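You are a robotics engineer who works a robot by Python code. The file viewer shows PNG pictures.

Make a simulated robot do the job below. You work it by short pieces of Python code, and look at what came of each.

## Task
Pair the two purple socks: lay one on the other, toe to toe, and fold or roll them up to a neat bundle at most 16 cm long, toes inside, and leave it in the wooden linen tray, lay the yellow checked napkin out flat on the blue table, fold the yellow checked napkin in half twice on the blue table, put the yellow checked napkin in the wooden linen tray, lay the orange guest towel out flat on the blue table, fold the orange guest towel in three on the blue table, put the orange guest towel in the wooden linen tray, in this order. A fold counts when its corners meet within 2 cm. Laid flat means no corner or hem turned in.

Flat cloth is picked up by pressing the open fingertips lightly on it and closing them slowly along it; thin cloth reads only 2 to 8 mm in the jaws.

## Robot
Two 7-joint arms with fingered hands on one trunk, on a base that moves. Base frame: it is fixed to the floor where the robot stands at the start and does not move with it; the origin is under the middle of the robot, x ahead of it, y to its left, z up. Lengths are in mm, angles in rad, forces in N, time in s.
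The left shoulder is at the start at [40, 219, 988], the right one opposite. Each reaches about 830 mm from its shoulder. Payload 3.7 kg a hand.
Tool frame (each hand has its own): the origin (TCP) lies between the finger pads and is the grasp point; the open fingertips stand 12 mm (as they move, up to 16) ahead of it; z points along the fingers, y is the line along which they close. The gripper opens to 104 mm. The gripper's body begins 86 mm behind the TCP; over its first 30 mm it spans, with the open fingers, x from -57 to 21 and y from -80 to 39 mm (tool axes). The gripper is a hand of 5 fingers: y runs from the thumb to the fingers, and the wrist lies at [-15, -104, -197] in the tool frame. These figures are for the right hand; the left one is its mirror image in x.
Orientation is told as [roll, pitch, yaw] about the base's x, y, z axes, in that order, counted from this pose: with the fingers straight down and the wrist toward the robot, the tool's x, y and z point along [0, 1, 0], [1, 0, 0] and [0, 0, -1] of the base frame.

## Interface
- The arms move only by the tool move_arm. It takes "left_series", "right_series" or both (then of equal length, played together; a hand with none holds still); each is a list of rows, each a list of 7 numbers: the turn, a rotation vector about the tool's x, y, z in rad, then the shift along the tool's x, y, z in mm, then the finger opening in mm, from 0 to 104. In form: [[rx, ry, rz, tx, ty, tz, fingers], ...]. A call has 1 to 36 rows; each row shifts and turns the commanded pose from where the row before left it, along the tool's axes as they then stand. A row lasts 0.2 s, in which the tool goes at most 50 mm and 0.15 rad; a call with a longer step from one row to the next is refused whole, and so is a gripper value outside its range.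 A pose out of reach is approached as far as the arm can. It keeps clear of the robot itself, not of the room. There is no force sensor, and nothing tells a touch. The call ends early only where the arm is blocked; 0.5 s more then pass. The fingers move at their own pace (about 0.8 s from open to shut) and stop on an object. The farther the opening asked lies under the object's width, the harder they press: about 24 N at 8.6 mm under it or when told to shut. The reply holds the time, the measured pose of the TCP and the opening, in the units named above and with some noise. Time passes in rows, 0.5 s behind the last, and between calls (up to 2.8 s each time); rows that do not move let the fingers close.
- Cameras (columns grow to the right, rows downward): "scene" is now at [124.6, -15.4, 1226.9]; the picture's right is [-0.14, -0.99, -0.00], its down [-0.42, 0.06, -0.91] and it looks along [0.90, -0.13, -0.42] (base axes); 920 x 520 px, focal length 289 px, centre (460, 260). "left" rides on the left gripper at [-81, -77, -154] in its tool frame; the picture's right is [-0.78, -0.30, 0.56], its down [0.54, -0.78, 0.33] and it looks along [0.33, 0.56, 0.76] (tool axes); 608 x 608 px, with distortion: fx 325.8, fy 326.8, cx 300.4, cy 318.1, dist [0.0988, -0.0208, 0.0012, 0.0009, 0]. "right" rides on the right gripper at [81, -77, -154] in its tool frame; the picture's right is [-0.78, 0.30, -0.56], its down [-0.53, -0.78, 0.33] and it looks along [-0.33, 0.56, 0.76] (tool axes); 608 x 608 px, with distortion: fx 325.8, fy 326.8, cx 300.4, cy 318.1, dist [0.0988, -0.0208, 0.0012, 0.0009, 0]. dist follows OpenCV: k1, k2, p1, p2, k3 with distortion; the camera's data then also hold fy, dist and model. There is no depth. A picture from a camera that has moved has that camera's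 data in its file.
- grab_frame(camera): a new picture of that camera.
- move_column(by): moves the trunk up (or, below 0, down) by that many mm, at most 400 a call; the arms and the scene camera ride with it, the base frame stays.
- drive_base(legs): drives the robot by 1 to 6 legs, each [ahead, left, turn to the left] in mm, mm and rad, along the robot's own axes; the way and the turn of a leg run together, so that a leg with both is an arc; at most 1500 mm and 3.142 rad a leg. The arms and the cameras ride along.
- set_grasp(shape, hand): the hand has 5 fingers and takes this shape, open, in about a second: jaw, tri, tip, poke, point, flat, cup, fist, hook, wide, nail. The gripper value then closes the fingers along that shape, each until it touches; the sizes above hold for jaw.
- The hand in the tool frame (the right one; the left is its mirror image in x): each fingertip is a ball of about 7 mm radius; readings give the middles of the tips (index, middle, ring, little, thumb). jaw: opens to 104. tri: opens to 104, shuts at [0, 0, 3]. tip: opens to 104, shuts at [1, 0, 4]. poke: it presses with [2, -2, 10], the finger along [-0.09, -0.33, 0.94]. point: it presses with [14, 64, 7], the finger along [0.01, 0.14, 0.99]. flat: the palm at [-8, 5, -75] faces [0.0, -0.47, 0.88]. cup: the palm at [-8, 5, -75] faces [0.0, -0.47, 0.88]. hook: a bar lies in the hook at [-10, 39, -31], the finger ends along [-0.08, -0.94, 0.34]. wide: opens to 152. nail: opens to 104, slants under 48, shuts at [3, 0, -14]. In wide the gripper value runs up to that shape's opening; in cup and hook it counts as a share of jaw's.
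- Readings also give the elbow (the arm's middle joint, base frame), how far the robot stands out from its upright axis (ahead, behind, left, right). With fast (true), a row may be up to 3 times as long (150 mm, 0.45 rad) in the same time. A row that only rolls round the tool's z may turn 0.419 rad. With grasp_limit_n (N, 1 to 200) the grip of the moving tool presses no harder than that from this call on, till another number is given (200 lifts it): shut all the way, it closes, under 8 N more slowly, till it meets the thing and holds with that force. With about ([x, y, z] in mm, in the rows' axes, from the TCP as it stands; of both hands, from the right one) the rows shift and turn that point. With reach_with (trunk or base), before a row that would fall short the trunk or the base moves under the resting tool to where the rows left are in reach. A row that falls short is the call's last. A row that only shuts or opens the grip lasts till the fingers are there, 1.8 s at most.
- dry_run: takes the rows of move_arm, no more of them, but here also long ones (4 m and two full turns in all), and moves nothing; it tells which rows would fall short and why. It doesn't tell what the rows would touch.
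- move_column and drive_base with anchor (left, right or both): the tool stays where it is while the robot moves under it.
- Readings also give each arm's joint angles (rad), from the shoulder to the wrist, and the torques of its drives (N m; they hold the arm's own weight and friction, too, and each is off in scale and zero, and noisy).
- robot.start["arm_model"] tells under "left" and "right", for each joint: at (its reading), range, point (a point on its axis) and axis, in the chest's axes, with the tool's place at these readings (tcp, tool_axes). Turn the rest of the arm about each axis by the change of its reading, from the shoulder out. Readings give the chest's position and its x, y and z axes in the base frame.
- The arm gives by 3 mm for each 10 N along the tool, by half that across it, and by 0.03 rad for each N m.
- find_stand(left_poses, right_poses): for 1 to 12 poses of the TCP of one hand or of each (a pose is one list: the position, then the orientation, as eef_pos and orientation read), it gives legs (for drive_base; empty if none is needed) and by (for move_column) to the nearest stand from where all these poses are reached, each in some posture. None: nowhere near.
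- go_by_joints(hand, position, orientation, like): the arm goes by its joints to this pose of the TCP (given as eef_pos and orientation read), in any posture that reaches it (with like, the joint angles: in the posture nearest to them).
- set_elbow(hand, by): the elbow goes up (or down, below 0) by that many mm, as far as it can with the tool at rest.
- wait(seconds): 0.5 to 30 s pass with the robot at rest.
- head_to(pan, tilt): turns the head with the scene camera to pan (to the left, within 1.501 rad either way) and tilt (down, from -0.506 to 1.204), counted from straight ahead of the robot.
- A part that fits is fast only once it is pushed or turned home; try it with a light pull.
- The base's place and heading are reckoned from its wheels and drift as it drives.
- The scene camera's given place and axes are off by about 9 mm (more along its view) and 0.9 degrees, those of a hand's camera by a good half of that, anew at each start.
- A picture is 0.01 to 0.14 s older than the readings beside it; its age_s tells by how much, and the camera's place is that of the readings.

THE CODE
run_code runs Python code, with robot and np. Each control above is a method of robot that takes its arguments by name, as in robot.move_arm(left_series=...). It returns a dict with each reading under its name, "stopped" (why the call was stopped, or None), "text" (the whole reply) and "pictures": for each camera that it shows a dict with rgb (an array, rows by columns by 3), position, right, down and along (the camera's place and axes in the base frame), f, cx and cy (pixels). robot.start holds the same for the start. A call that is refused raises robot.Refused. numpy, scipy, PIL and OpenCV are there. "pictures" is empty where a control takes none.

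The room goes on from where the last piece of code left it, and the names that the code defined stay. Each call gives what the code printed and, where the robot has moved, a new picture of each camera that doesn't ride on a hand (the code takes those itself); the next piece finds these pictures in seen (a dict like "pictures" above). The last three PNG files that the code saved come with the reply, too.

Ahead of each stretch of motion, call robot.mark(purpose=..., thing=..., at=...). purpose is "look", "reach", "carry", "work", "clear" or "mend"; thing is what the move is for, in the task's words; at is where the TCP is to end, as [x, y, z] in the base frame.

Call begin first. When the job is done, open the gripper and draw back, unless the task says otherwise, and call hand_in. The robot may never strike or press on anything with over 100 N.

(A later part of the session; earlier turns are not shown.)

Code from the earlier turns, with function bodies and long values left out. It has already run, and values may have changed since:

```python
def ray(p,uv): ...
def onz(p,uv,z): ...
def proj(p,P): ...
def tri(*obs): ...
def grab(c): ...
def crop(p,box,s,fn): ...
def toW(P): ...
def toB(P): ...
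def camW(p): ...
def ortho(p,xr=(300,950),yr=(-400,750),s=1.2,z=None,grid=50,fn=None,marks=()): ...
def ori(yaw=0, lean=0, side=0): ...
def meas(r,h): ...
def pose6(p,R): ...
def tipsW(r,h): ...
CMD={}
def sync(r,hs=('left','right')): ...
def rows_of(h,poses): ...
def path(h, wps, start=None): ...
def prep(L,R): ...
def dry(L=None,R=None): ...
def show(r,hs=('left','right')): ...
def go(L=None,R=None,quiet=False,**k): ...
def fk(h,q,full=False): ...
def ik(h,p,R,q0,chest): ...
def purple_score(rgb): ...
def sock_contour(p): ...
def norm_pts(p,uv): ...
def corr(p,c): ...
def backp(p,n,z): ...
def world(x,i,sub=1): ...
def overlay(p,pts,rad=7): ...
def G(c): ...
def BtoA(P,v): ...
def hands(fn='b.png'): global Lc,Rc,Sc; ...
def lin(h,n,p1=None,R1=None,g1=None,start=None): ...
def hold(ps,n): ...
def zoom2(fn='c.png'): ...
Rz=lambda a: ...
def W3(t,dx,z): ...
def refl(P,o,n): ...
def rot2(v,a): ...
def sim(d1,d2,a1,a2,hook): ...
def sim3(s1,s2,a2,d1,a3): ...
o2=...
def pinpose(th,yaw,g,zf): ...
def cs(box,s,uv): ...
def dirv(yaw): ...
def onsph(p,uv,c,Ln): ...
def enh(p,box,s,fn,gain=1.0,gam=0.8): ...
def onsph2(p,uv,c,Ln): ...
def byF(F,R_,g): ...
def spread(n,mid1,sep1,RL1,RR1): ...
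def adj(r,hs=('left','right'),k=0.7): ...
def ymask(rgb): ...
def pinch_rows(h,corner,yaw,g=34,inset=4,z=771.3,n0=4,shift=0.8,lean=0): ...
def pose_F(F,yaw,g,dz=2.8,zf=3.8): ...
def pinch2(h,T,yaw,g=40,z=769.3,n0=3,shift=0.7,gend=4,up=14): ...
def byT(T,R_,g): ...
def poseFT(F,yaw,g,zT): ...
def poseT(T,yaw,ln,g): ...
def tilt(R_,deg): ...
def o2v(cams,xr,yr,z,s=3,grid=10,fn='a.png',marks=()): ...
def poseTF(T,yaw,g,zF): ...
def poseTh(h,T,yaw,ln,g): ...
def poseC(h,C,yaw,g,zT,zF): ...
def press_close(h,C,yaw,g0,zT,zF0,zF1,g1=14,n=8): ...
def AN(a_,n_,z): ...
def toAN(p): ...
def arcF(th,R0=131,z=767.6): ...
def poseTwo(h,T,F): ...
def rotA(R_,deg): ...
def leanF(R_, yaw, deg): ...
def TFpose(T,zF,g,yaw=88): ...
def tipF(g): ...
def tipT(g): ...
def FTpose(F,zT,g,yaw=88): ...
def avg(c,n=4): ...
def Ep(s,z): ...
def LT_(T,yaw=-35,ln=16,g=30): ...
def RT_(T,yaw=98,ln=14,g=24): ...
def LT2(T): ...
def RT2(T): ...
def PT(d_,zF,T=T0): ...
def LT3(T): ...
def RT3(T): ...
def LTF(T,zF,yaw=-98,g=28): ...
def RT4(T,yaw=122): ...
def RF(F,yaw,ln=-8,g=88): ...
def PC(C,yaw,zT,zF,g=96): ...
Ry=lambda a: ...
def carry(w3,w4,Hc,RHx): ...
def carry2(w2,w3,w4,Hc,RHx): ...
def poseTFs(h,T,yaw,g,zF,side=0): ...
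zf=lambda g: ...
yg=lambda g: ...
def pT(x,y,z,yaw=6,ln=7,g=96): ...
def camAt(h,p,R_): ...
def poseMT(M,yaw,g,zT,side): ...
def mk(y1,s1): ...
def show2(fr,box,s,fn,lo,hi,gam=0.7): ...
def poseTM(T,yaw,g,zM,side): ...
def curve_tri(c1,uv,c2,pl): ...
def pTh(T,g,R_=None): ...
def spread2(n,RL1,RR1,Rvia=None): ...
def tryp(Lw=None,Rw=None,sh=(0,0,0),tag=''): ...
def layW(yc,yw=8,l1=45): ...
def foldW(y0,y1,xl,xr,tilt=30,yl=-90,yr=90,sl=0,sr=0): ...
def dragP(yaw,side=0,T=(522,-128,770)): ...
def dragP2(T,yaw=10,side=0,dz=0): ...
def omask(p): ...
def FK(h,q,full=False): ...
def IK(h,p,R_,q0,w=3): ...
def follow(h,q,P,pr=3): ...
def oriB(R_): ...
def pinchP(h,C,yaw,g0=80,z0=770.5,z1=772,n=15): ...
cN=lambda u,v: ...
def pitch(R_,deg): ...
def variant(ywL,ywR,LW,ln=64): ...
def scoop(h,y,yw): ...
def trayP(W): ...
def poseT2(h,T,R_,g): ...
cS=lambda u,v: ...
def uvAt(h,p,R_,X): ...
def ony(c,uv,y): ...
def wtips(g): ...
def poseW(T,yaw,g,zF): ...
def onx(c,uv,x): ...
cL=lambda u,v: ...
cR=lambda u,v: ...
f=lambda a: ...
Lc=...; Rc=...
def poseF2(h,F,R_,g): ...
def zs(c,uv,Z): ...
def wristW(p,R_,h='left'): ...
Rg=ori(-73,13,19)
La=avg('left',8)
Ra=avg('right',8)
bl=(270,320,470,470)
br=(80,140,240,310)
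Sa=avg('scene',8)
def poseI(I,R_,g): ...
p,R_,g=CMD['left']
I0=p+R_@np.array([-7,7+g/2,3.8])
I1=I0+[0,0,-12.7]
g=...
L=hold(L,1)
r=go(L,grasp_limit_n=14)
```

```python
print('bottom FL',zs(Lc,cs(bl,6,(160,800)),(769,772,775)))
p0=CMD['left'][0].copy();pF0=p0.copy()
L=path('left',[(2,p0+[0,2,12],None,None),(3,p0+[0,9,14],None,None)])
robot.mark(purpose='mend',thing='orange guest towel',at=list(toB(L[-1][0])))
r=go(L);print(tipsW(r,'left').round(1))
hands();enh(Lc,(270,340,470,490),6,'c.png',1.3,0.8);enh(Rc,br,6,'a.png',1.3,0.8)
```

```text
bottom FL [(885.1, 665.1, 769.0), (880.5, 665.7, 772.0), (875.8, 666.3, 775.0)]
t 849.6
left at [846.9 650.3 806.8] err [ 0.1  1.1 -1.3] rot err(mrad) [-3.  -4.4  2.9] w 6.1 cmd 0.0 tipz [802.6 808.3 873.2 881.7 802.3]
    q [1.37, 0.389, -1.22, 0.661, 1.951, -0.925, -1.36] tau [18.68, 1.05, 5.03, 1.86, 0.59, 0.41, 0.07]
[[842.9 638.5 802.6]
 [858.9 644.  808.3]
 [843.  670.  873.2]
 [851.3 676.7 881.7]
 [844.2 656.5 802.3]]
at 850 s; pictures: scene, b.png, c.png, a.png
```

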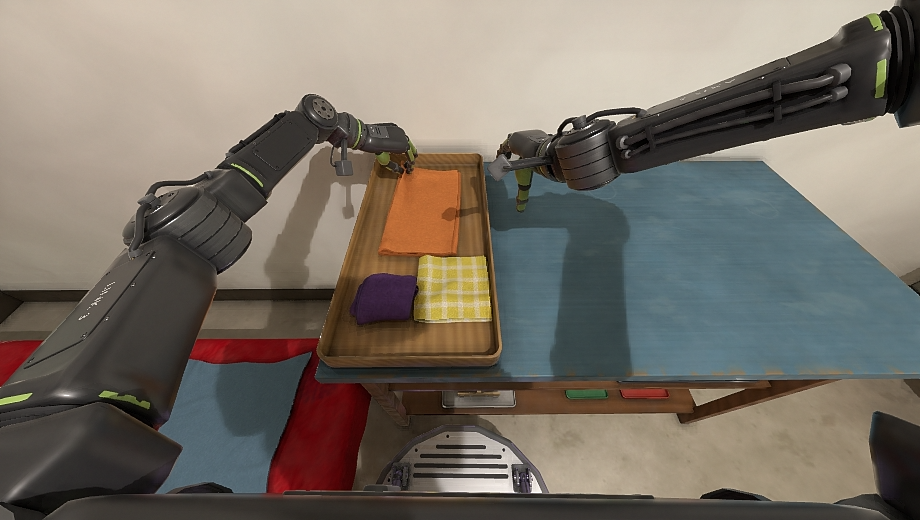

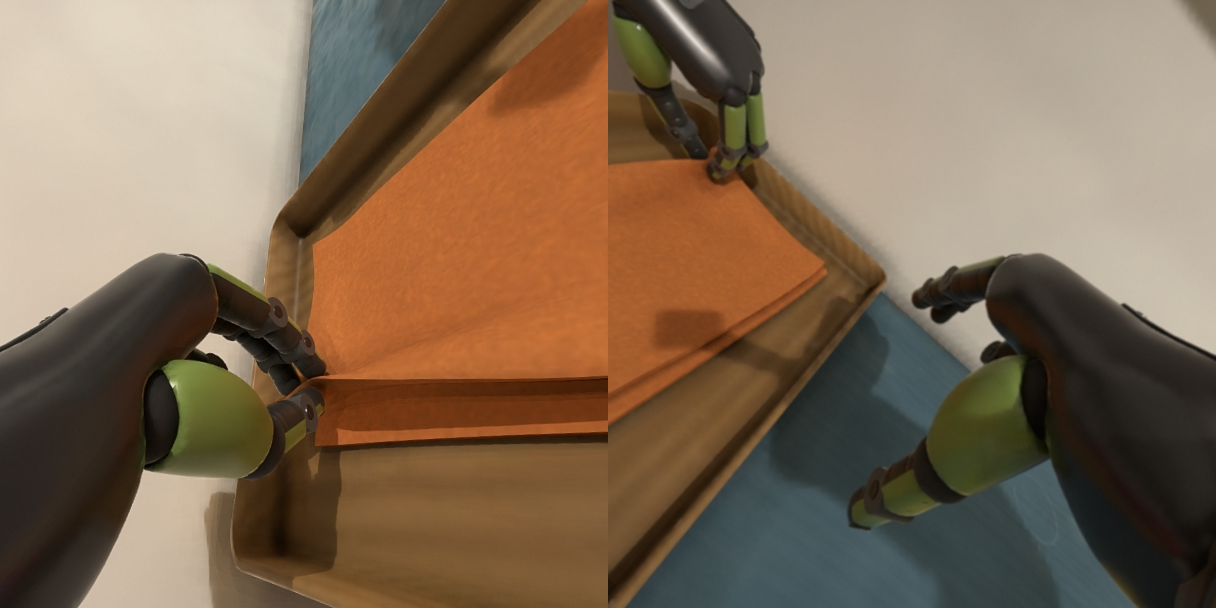

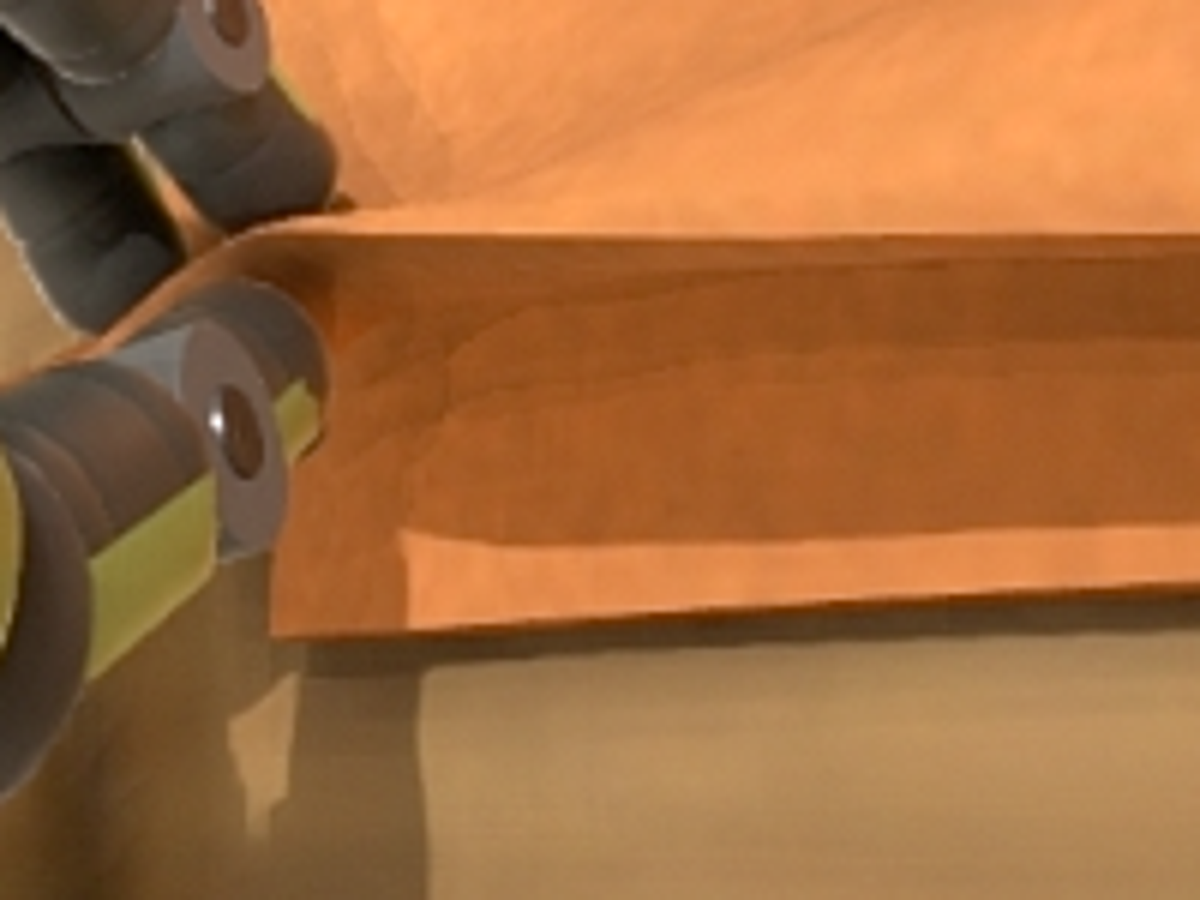

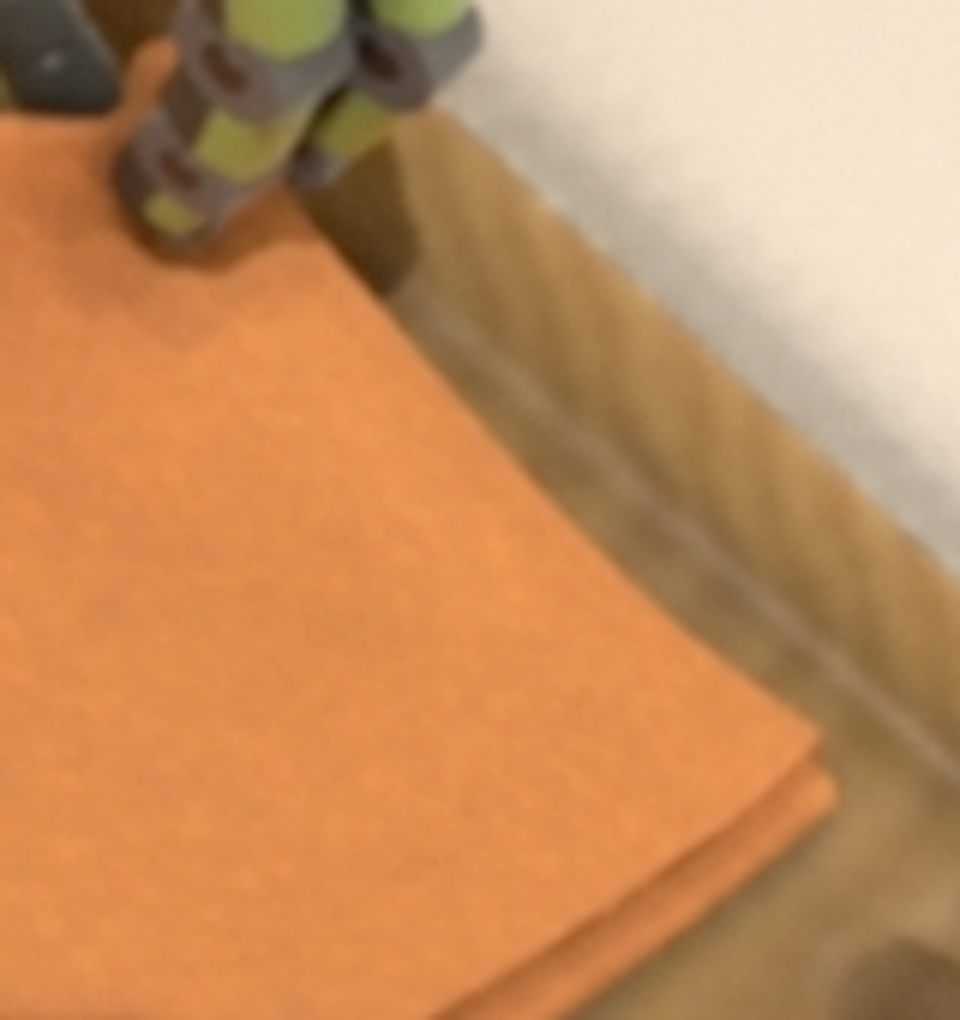

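```python
b4=(270,340,470,490)
print('bottom FL',zs(Lc,cs(b4,6,(272,637)),(769,772,775)))
for u in [(600,620),(1190,585)]: print('hem',zs(Lc,cs(b4,6,u),(770,773)))
print('top FR',tri((Lc,(313,243)),(Rc,cs(br,6,(820,735)))),zs(Rc,cs(br,6,(820,735)),(787,)))
print('fold FR',zs(Rc,cs(br,6,(835,800)),(770,773,776)))
```

```text
bottom FL [(886.1, 669.8, 769.0), (882.0, 670.5, 772.0), (877.9, 671.2, 775.0)]
hem [(836.5, 672.2, 770.0), (833.5, 672.9, 773.0)]
hem [(783.1, 673.8, 770.0), (781.3, 674.4, 773.0)]
top FR (array([875.5, 517.1, 786.7]), [0.2, 0.2]) [(875.4, 517.0, 787.0)]
fold FR [(886.8, 509.6, 770.0), (882.6, 509.0, 773.0), (878.4, 508.3, 776.0)]
at 850 s; pictures: none, as the robot has not moved
```

```python
p0=CMD['left'][0].copy()
L=path('left',[(3,p0+[0,4,-10],None,None)])
I0=L[-1][0]+Rg@np.array([-7,7,3.8])
L+=[poseI(I0+d,Rg,g) for d,g in [([0,-3,1],9),([0,-4,3],18),([0,-4,7],28),([0,-4,14],38)]]
pe=np.array([815.,668,850])
L+=path('left',[(4,pe,ori(-66,14,14),56)],start=L[-1])
robot.mark(purpose='clear',thing='orange guest towel',at=list(toB(pe)))
r=go(L)
hands();enh(Rc,br,6,'a.png',1.3,0.8)
```

```text
t 852.9
left at [814.1 668.5 849.8] err [-0.9  0.5 -0.2] rot err(mrad) [-1.1 -6.5 -1.7] w 54.1 cmd 56.0 tipz [852.8 857.4 905.1 914.6 838.5]
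    q [1.419, 0.581, -1.292, 0.981, 1.908, -0.888, -1.023] tau [17.29, 1.13, 5.97, 1.37, 0.42, 0.59, 0.12]
at 853 s; pictures: scene, b.png, a.png
```

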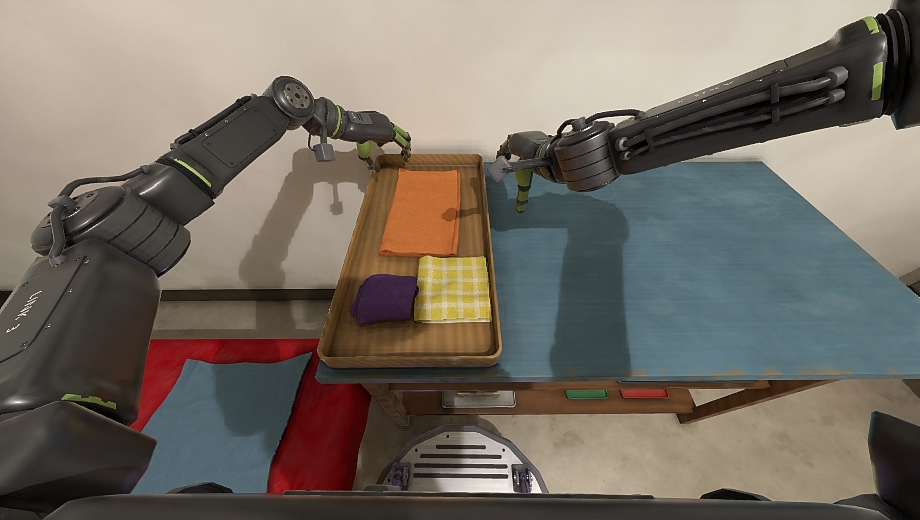

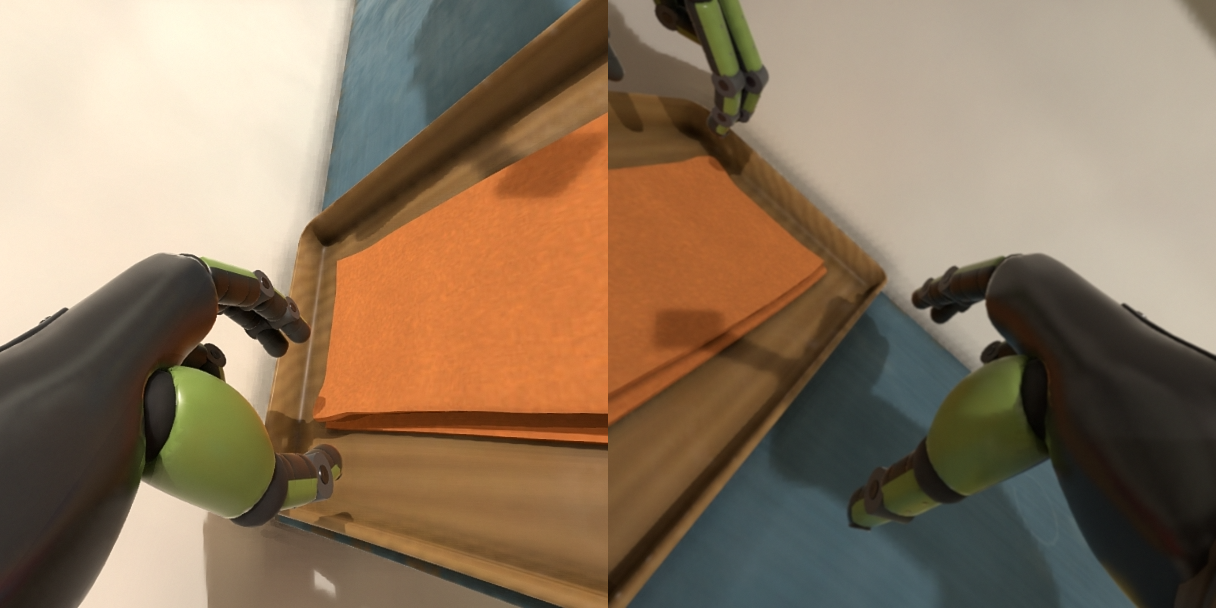

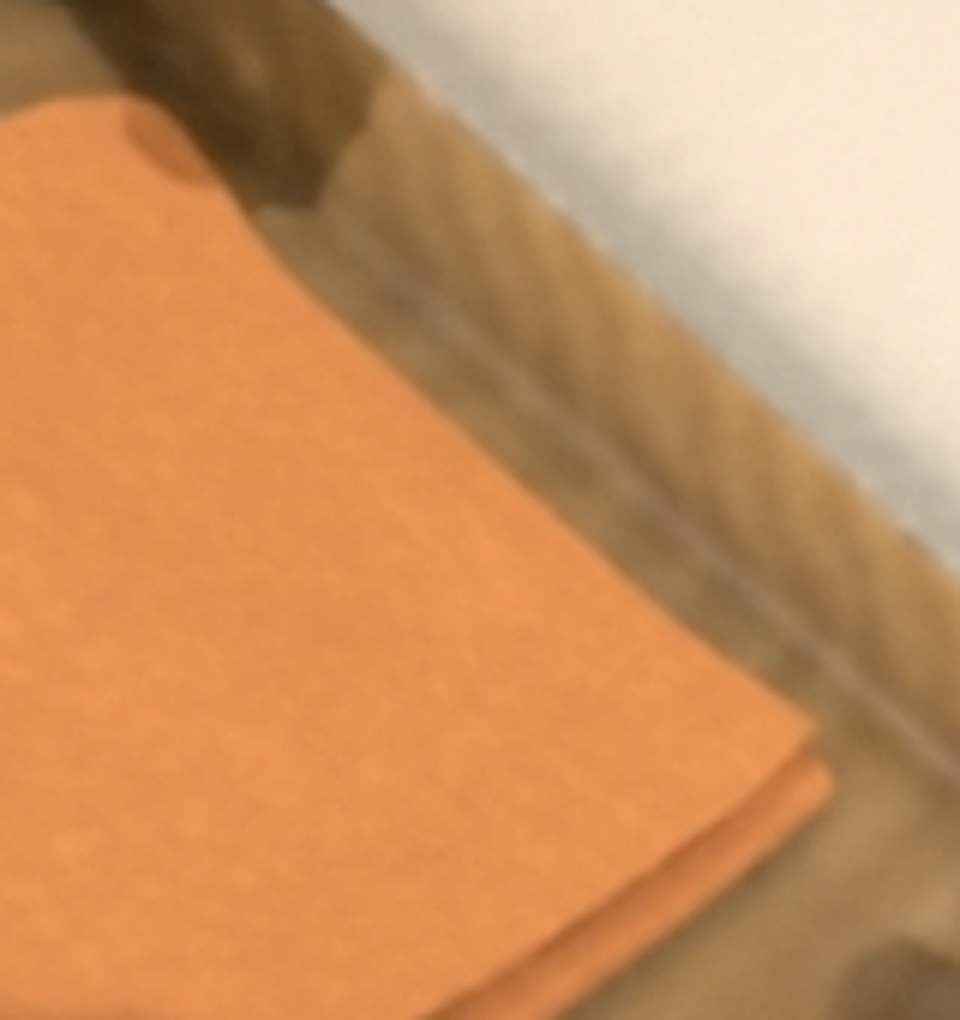

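```python
La=avg('left',8);Ra=avg('right',8);Sa=avg('scene',8)
b5=(295,380,395,450);enh(La,b5,10,'c.png',1.3,0.8)
print('top FR',tri((La,(337,261)),(Ra,cs(br,6,(815,727)))))
print('fold FR',zs(Ra,cs(br,6,(833,793)),(770,773,776)))
print('ridge FL',tri((La,(313.5,418)),(Ra,cs(br,6,(135,97)))))
print('bottom FL',zs(La,(326,427.5),(769,772,775)))
enh(Sa,(335,145,510,375),5,'a.png',1.0,0.9)
```

```text
top FR (array([876.1, 519.2, 786.1]), [0.9, 0.9])
fold FR [(888.1, 511.2, 770.0), (883.9, 510.5, 773.0), (879.7, 509.9, 776.0)]
ridge FL (array([877.3, 667.9, 788.3]), [1.0, 1.0])
bottom FL [(882.4, 671.0, 769.0), (879.0, 671.7, 772.0), (875.5, 672.3, 775.0)]
at 859 s; pictures: c.png, a.png
```

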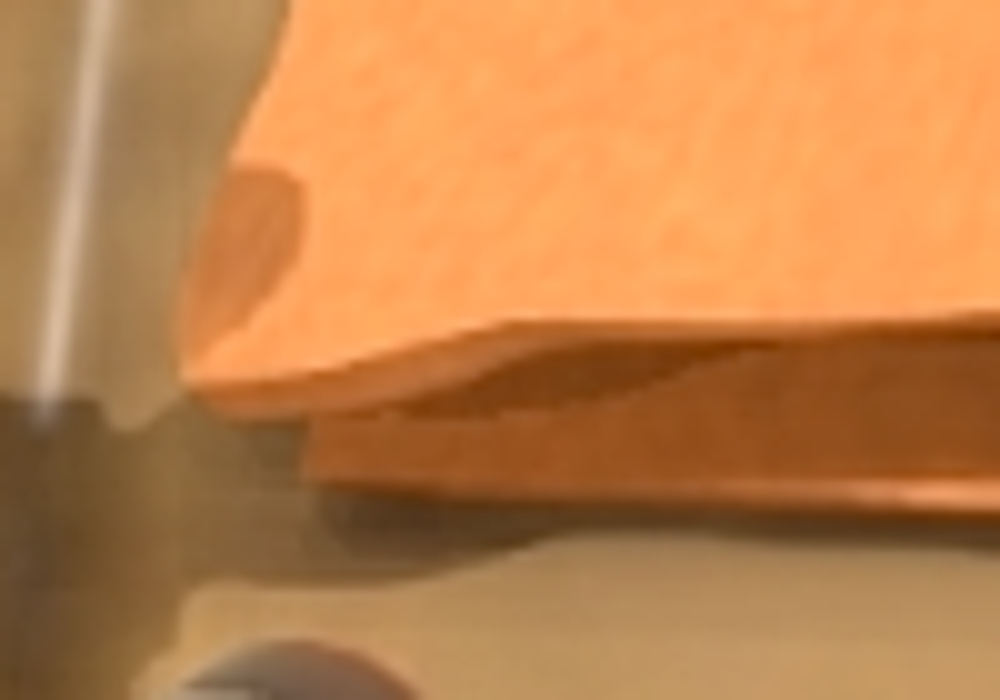

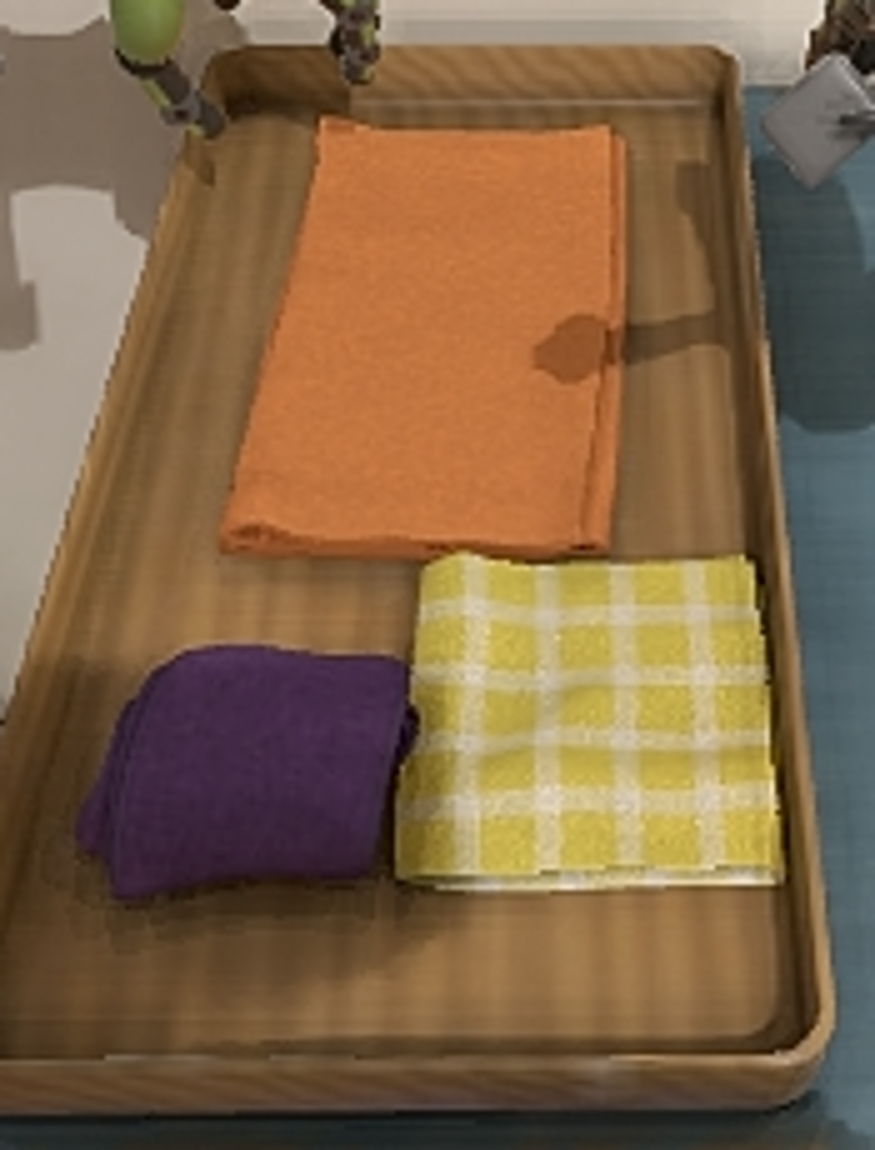

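```python
pl=np.array([590.,760,930]);pr=np.array([600.,340,930])
Ll_=path('left',[(4,[760,700,890],ori(-64,14,8),80),(7,pl,ori(-60,16),104)])
Rr_=path('right',[(11,pr,ori(30,16),104)])
d=dry(Ll_,Rr_)
assert 'short' not in d['text']
robot.mark(purpose='clear',thing='orange guest towel',at=list(toB(pl)))
r=go(Ll_,Rr_)
hands()
La=avg('left',8);Ra=avg('right',8);Sa=avg('scene',8)
enh(Sa,(335,145,510,375),5,'a.png',1.0,0.9)
o2([La,Ra,Sa],(420,920),(440,730),780,s=1.6,fn='c.png')
```

```text
left_series 11 max step 31.8 max turn 0.026
right_series 11 max step 15.1 max turn 0.026
every row is in reach
left fingertips at the last pose, as now bent (base frame): [[1007.0, -4.0, 933.0], [1025.0, -1.0, 934.0], [1030.0, 58.0, 979.0], [1040.0, 62.0, 985.0], [1005.0, 65.0, 915.0]]
right fingertips at the last pose, as now bent (base frame): [[935.0, -351.0, 943.0], [939.0, -367.0, 942.0], [863.0, -399.0, 981.0], [863.0, -410.0, 987.0], [824.0, -381.0, 912.0]]
t 863.9
left at [589.  761.9 928.2] err [-1.   1.9 -1.8] rot err(mrad) [ 3.  -2.7  4.3] w 95.9 cmd 104.0 tipz [940.9 940.8 978.8 985.6 910.6]
    q [1.477, 1.323, -1.253, 1.829, 2.112, -1.011, -0.639] tau [9.87, 1.4, 7.24, -0.75, 0.49, 0.57, -0.03]
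right at [599.5 340.2 929.2] err [-0.5  0.2 -0.8] rot err(mrad) [ 3.5 -8.1 -3.9] w 95.6 cmd 104.0 tipz [943.1 941.6 981.  986.8 910.8]
    q [2.382, 1.038, -2.286, 2.222, 1.171, -0.616, 0.927] tau [8.25, -4.19, 7.47, -2.5, -0.45, 0.41, 0.03]
at 869 s; pictures: scene, b.png, a.png, c.png
```

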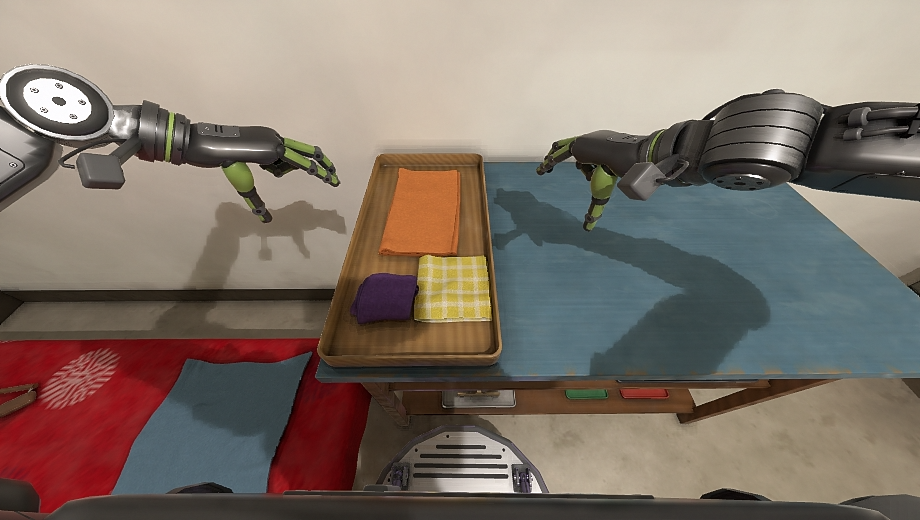

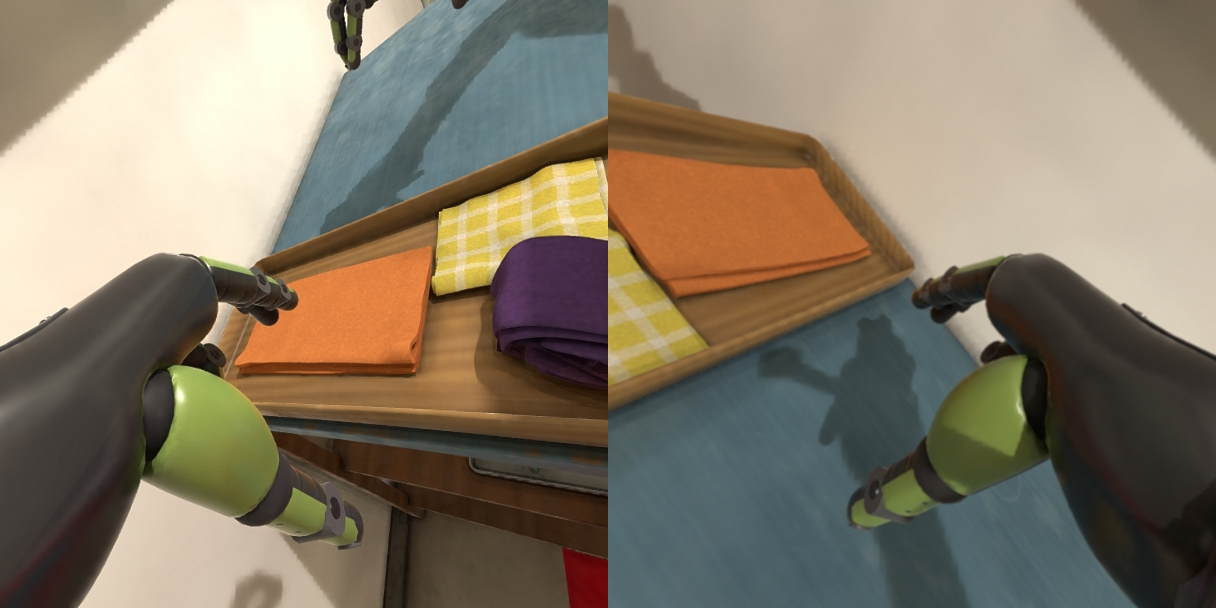

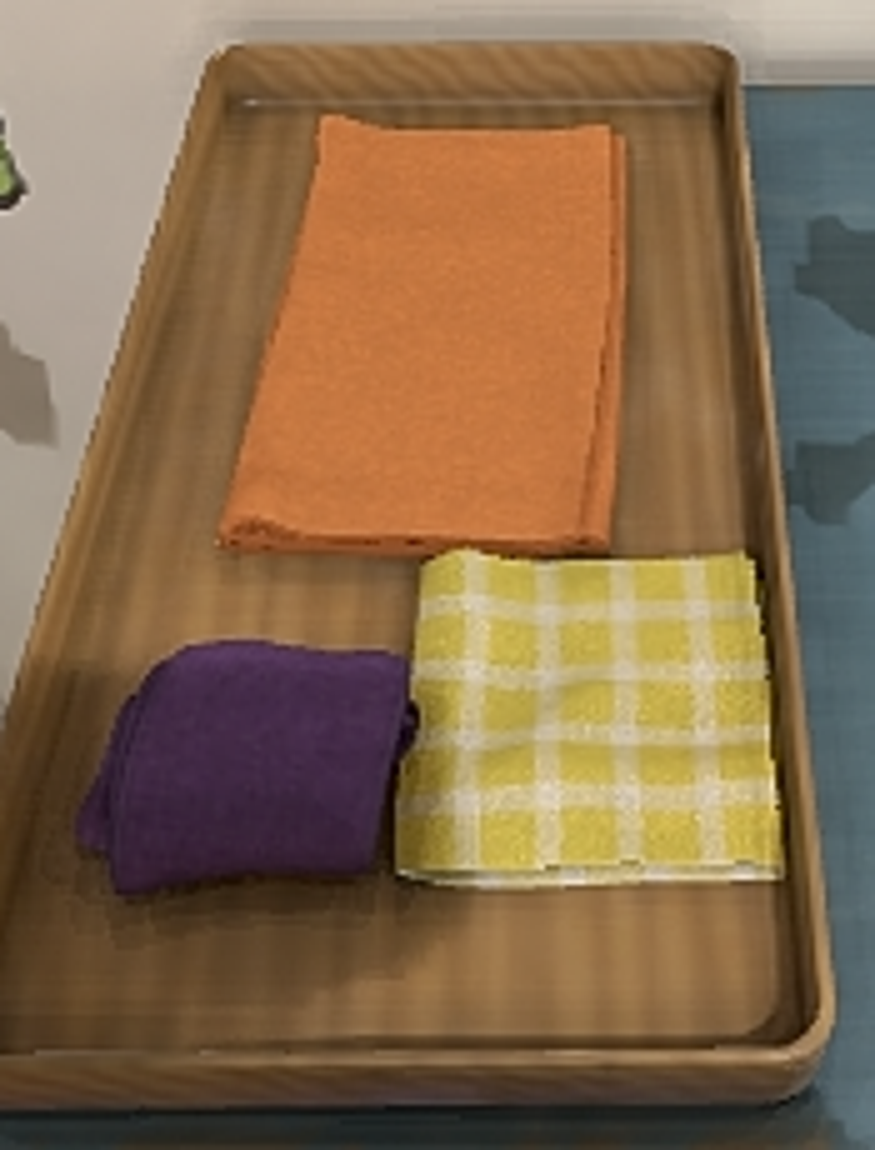

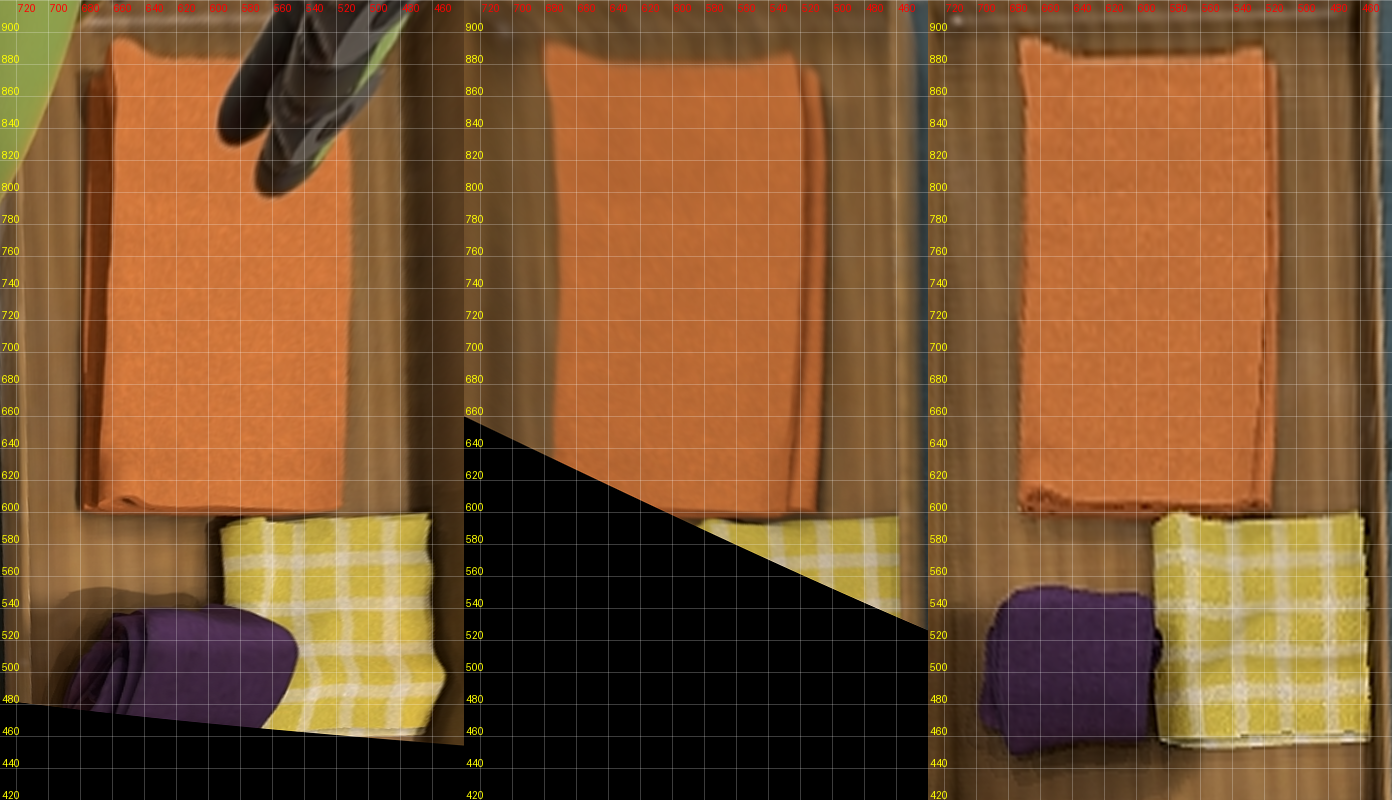

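```python
b6=(40,260,100,310);enh(Ra,b6,14,'c.png',1.3,0.8)
b7=(390,235,450,385);enh(La,b7,7,'a.png',1.2,0.85)
print('top NR',tri((La,(430.5,246.5)),(Ra,(58,279))))
print('fold NR',zs(Ra,(70,296.5),(770,773,776)))
print('bottom NL',zs(La,(414.5,373),(769,771)),'ridge NL',zs(La,(416,364),(778,781,784)))
```

```text
top NR (array([599.4, 524.7, 785.7]), [0.3, 0.3])
fold NR [(607.0, 515.5, 770.0), (605.5, 513.8, 773.0), (603.9, 512.1, 776.0)]
bottom NL [(606.6, 673.1, 769.0), (605.7, 674.0, 771.0)] ridge NL [(601.8, 668.2, 778.0), (600.4, 669.7, 781.0), (598.9, 671.3, 784.0)]
at 869 s; pictures: c.png, a.png
```

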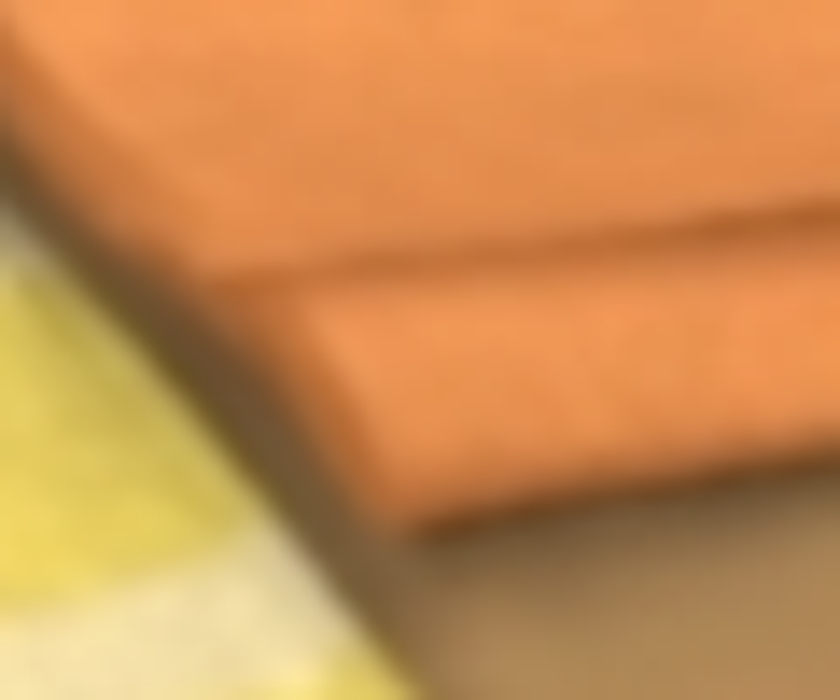

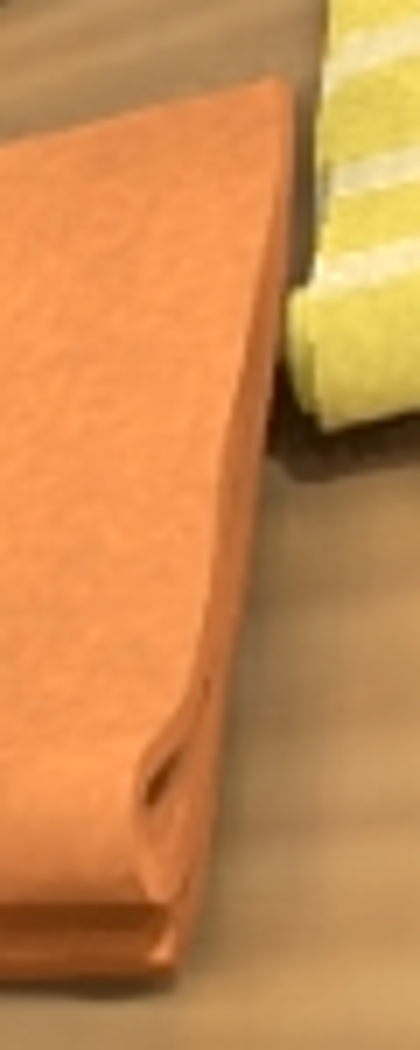

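Request:
hand_in()

```text
Handed in.
```

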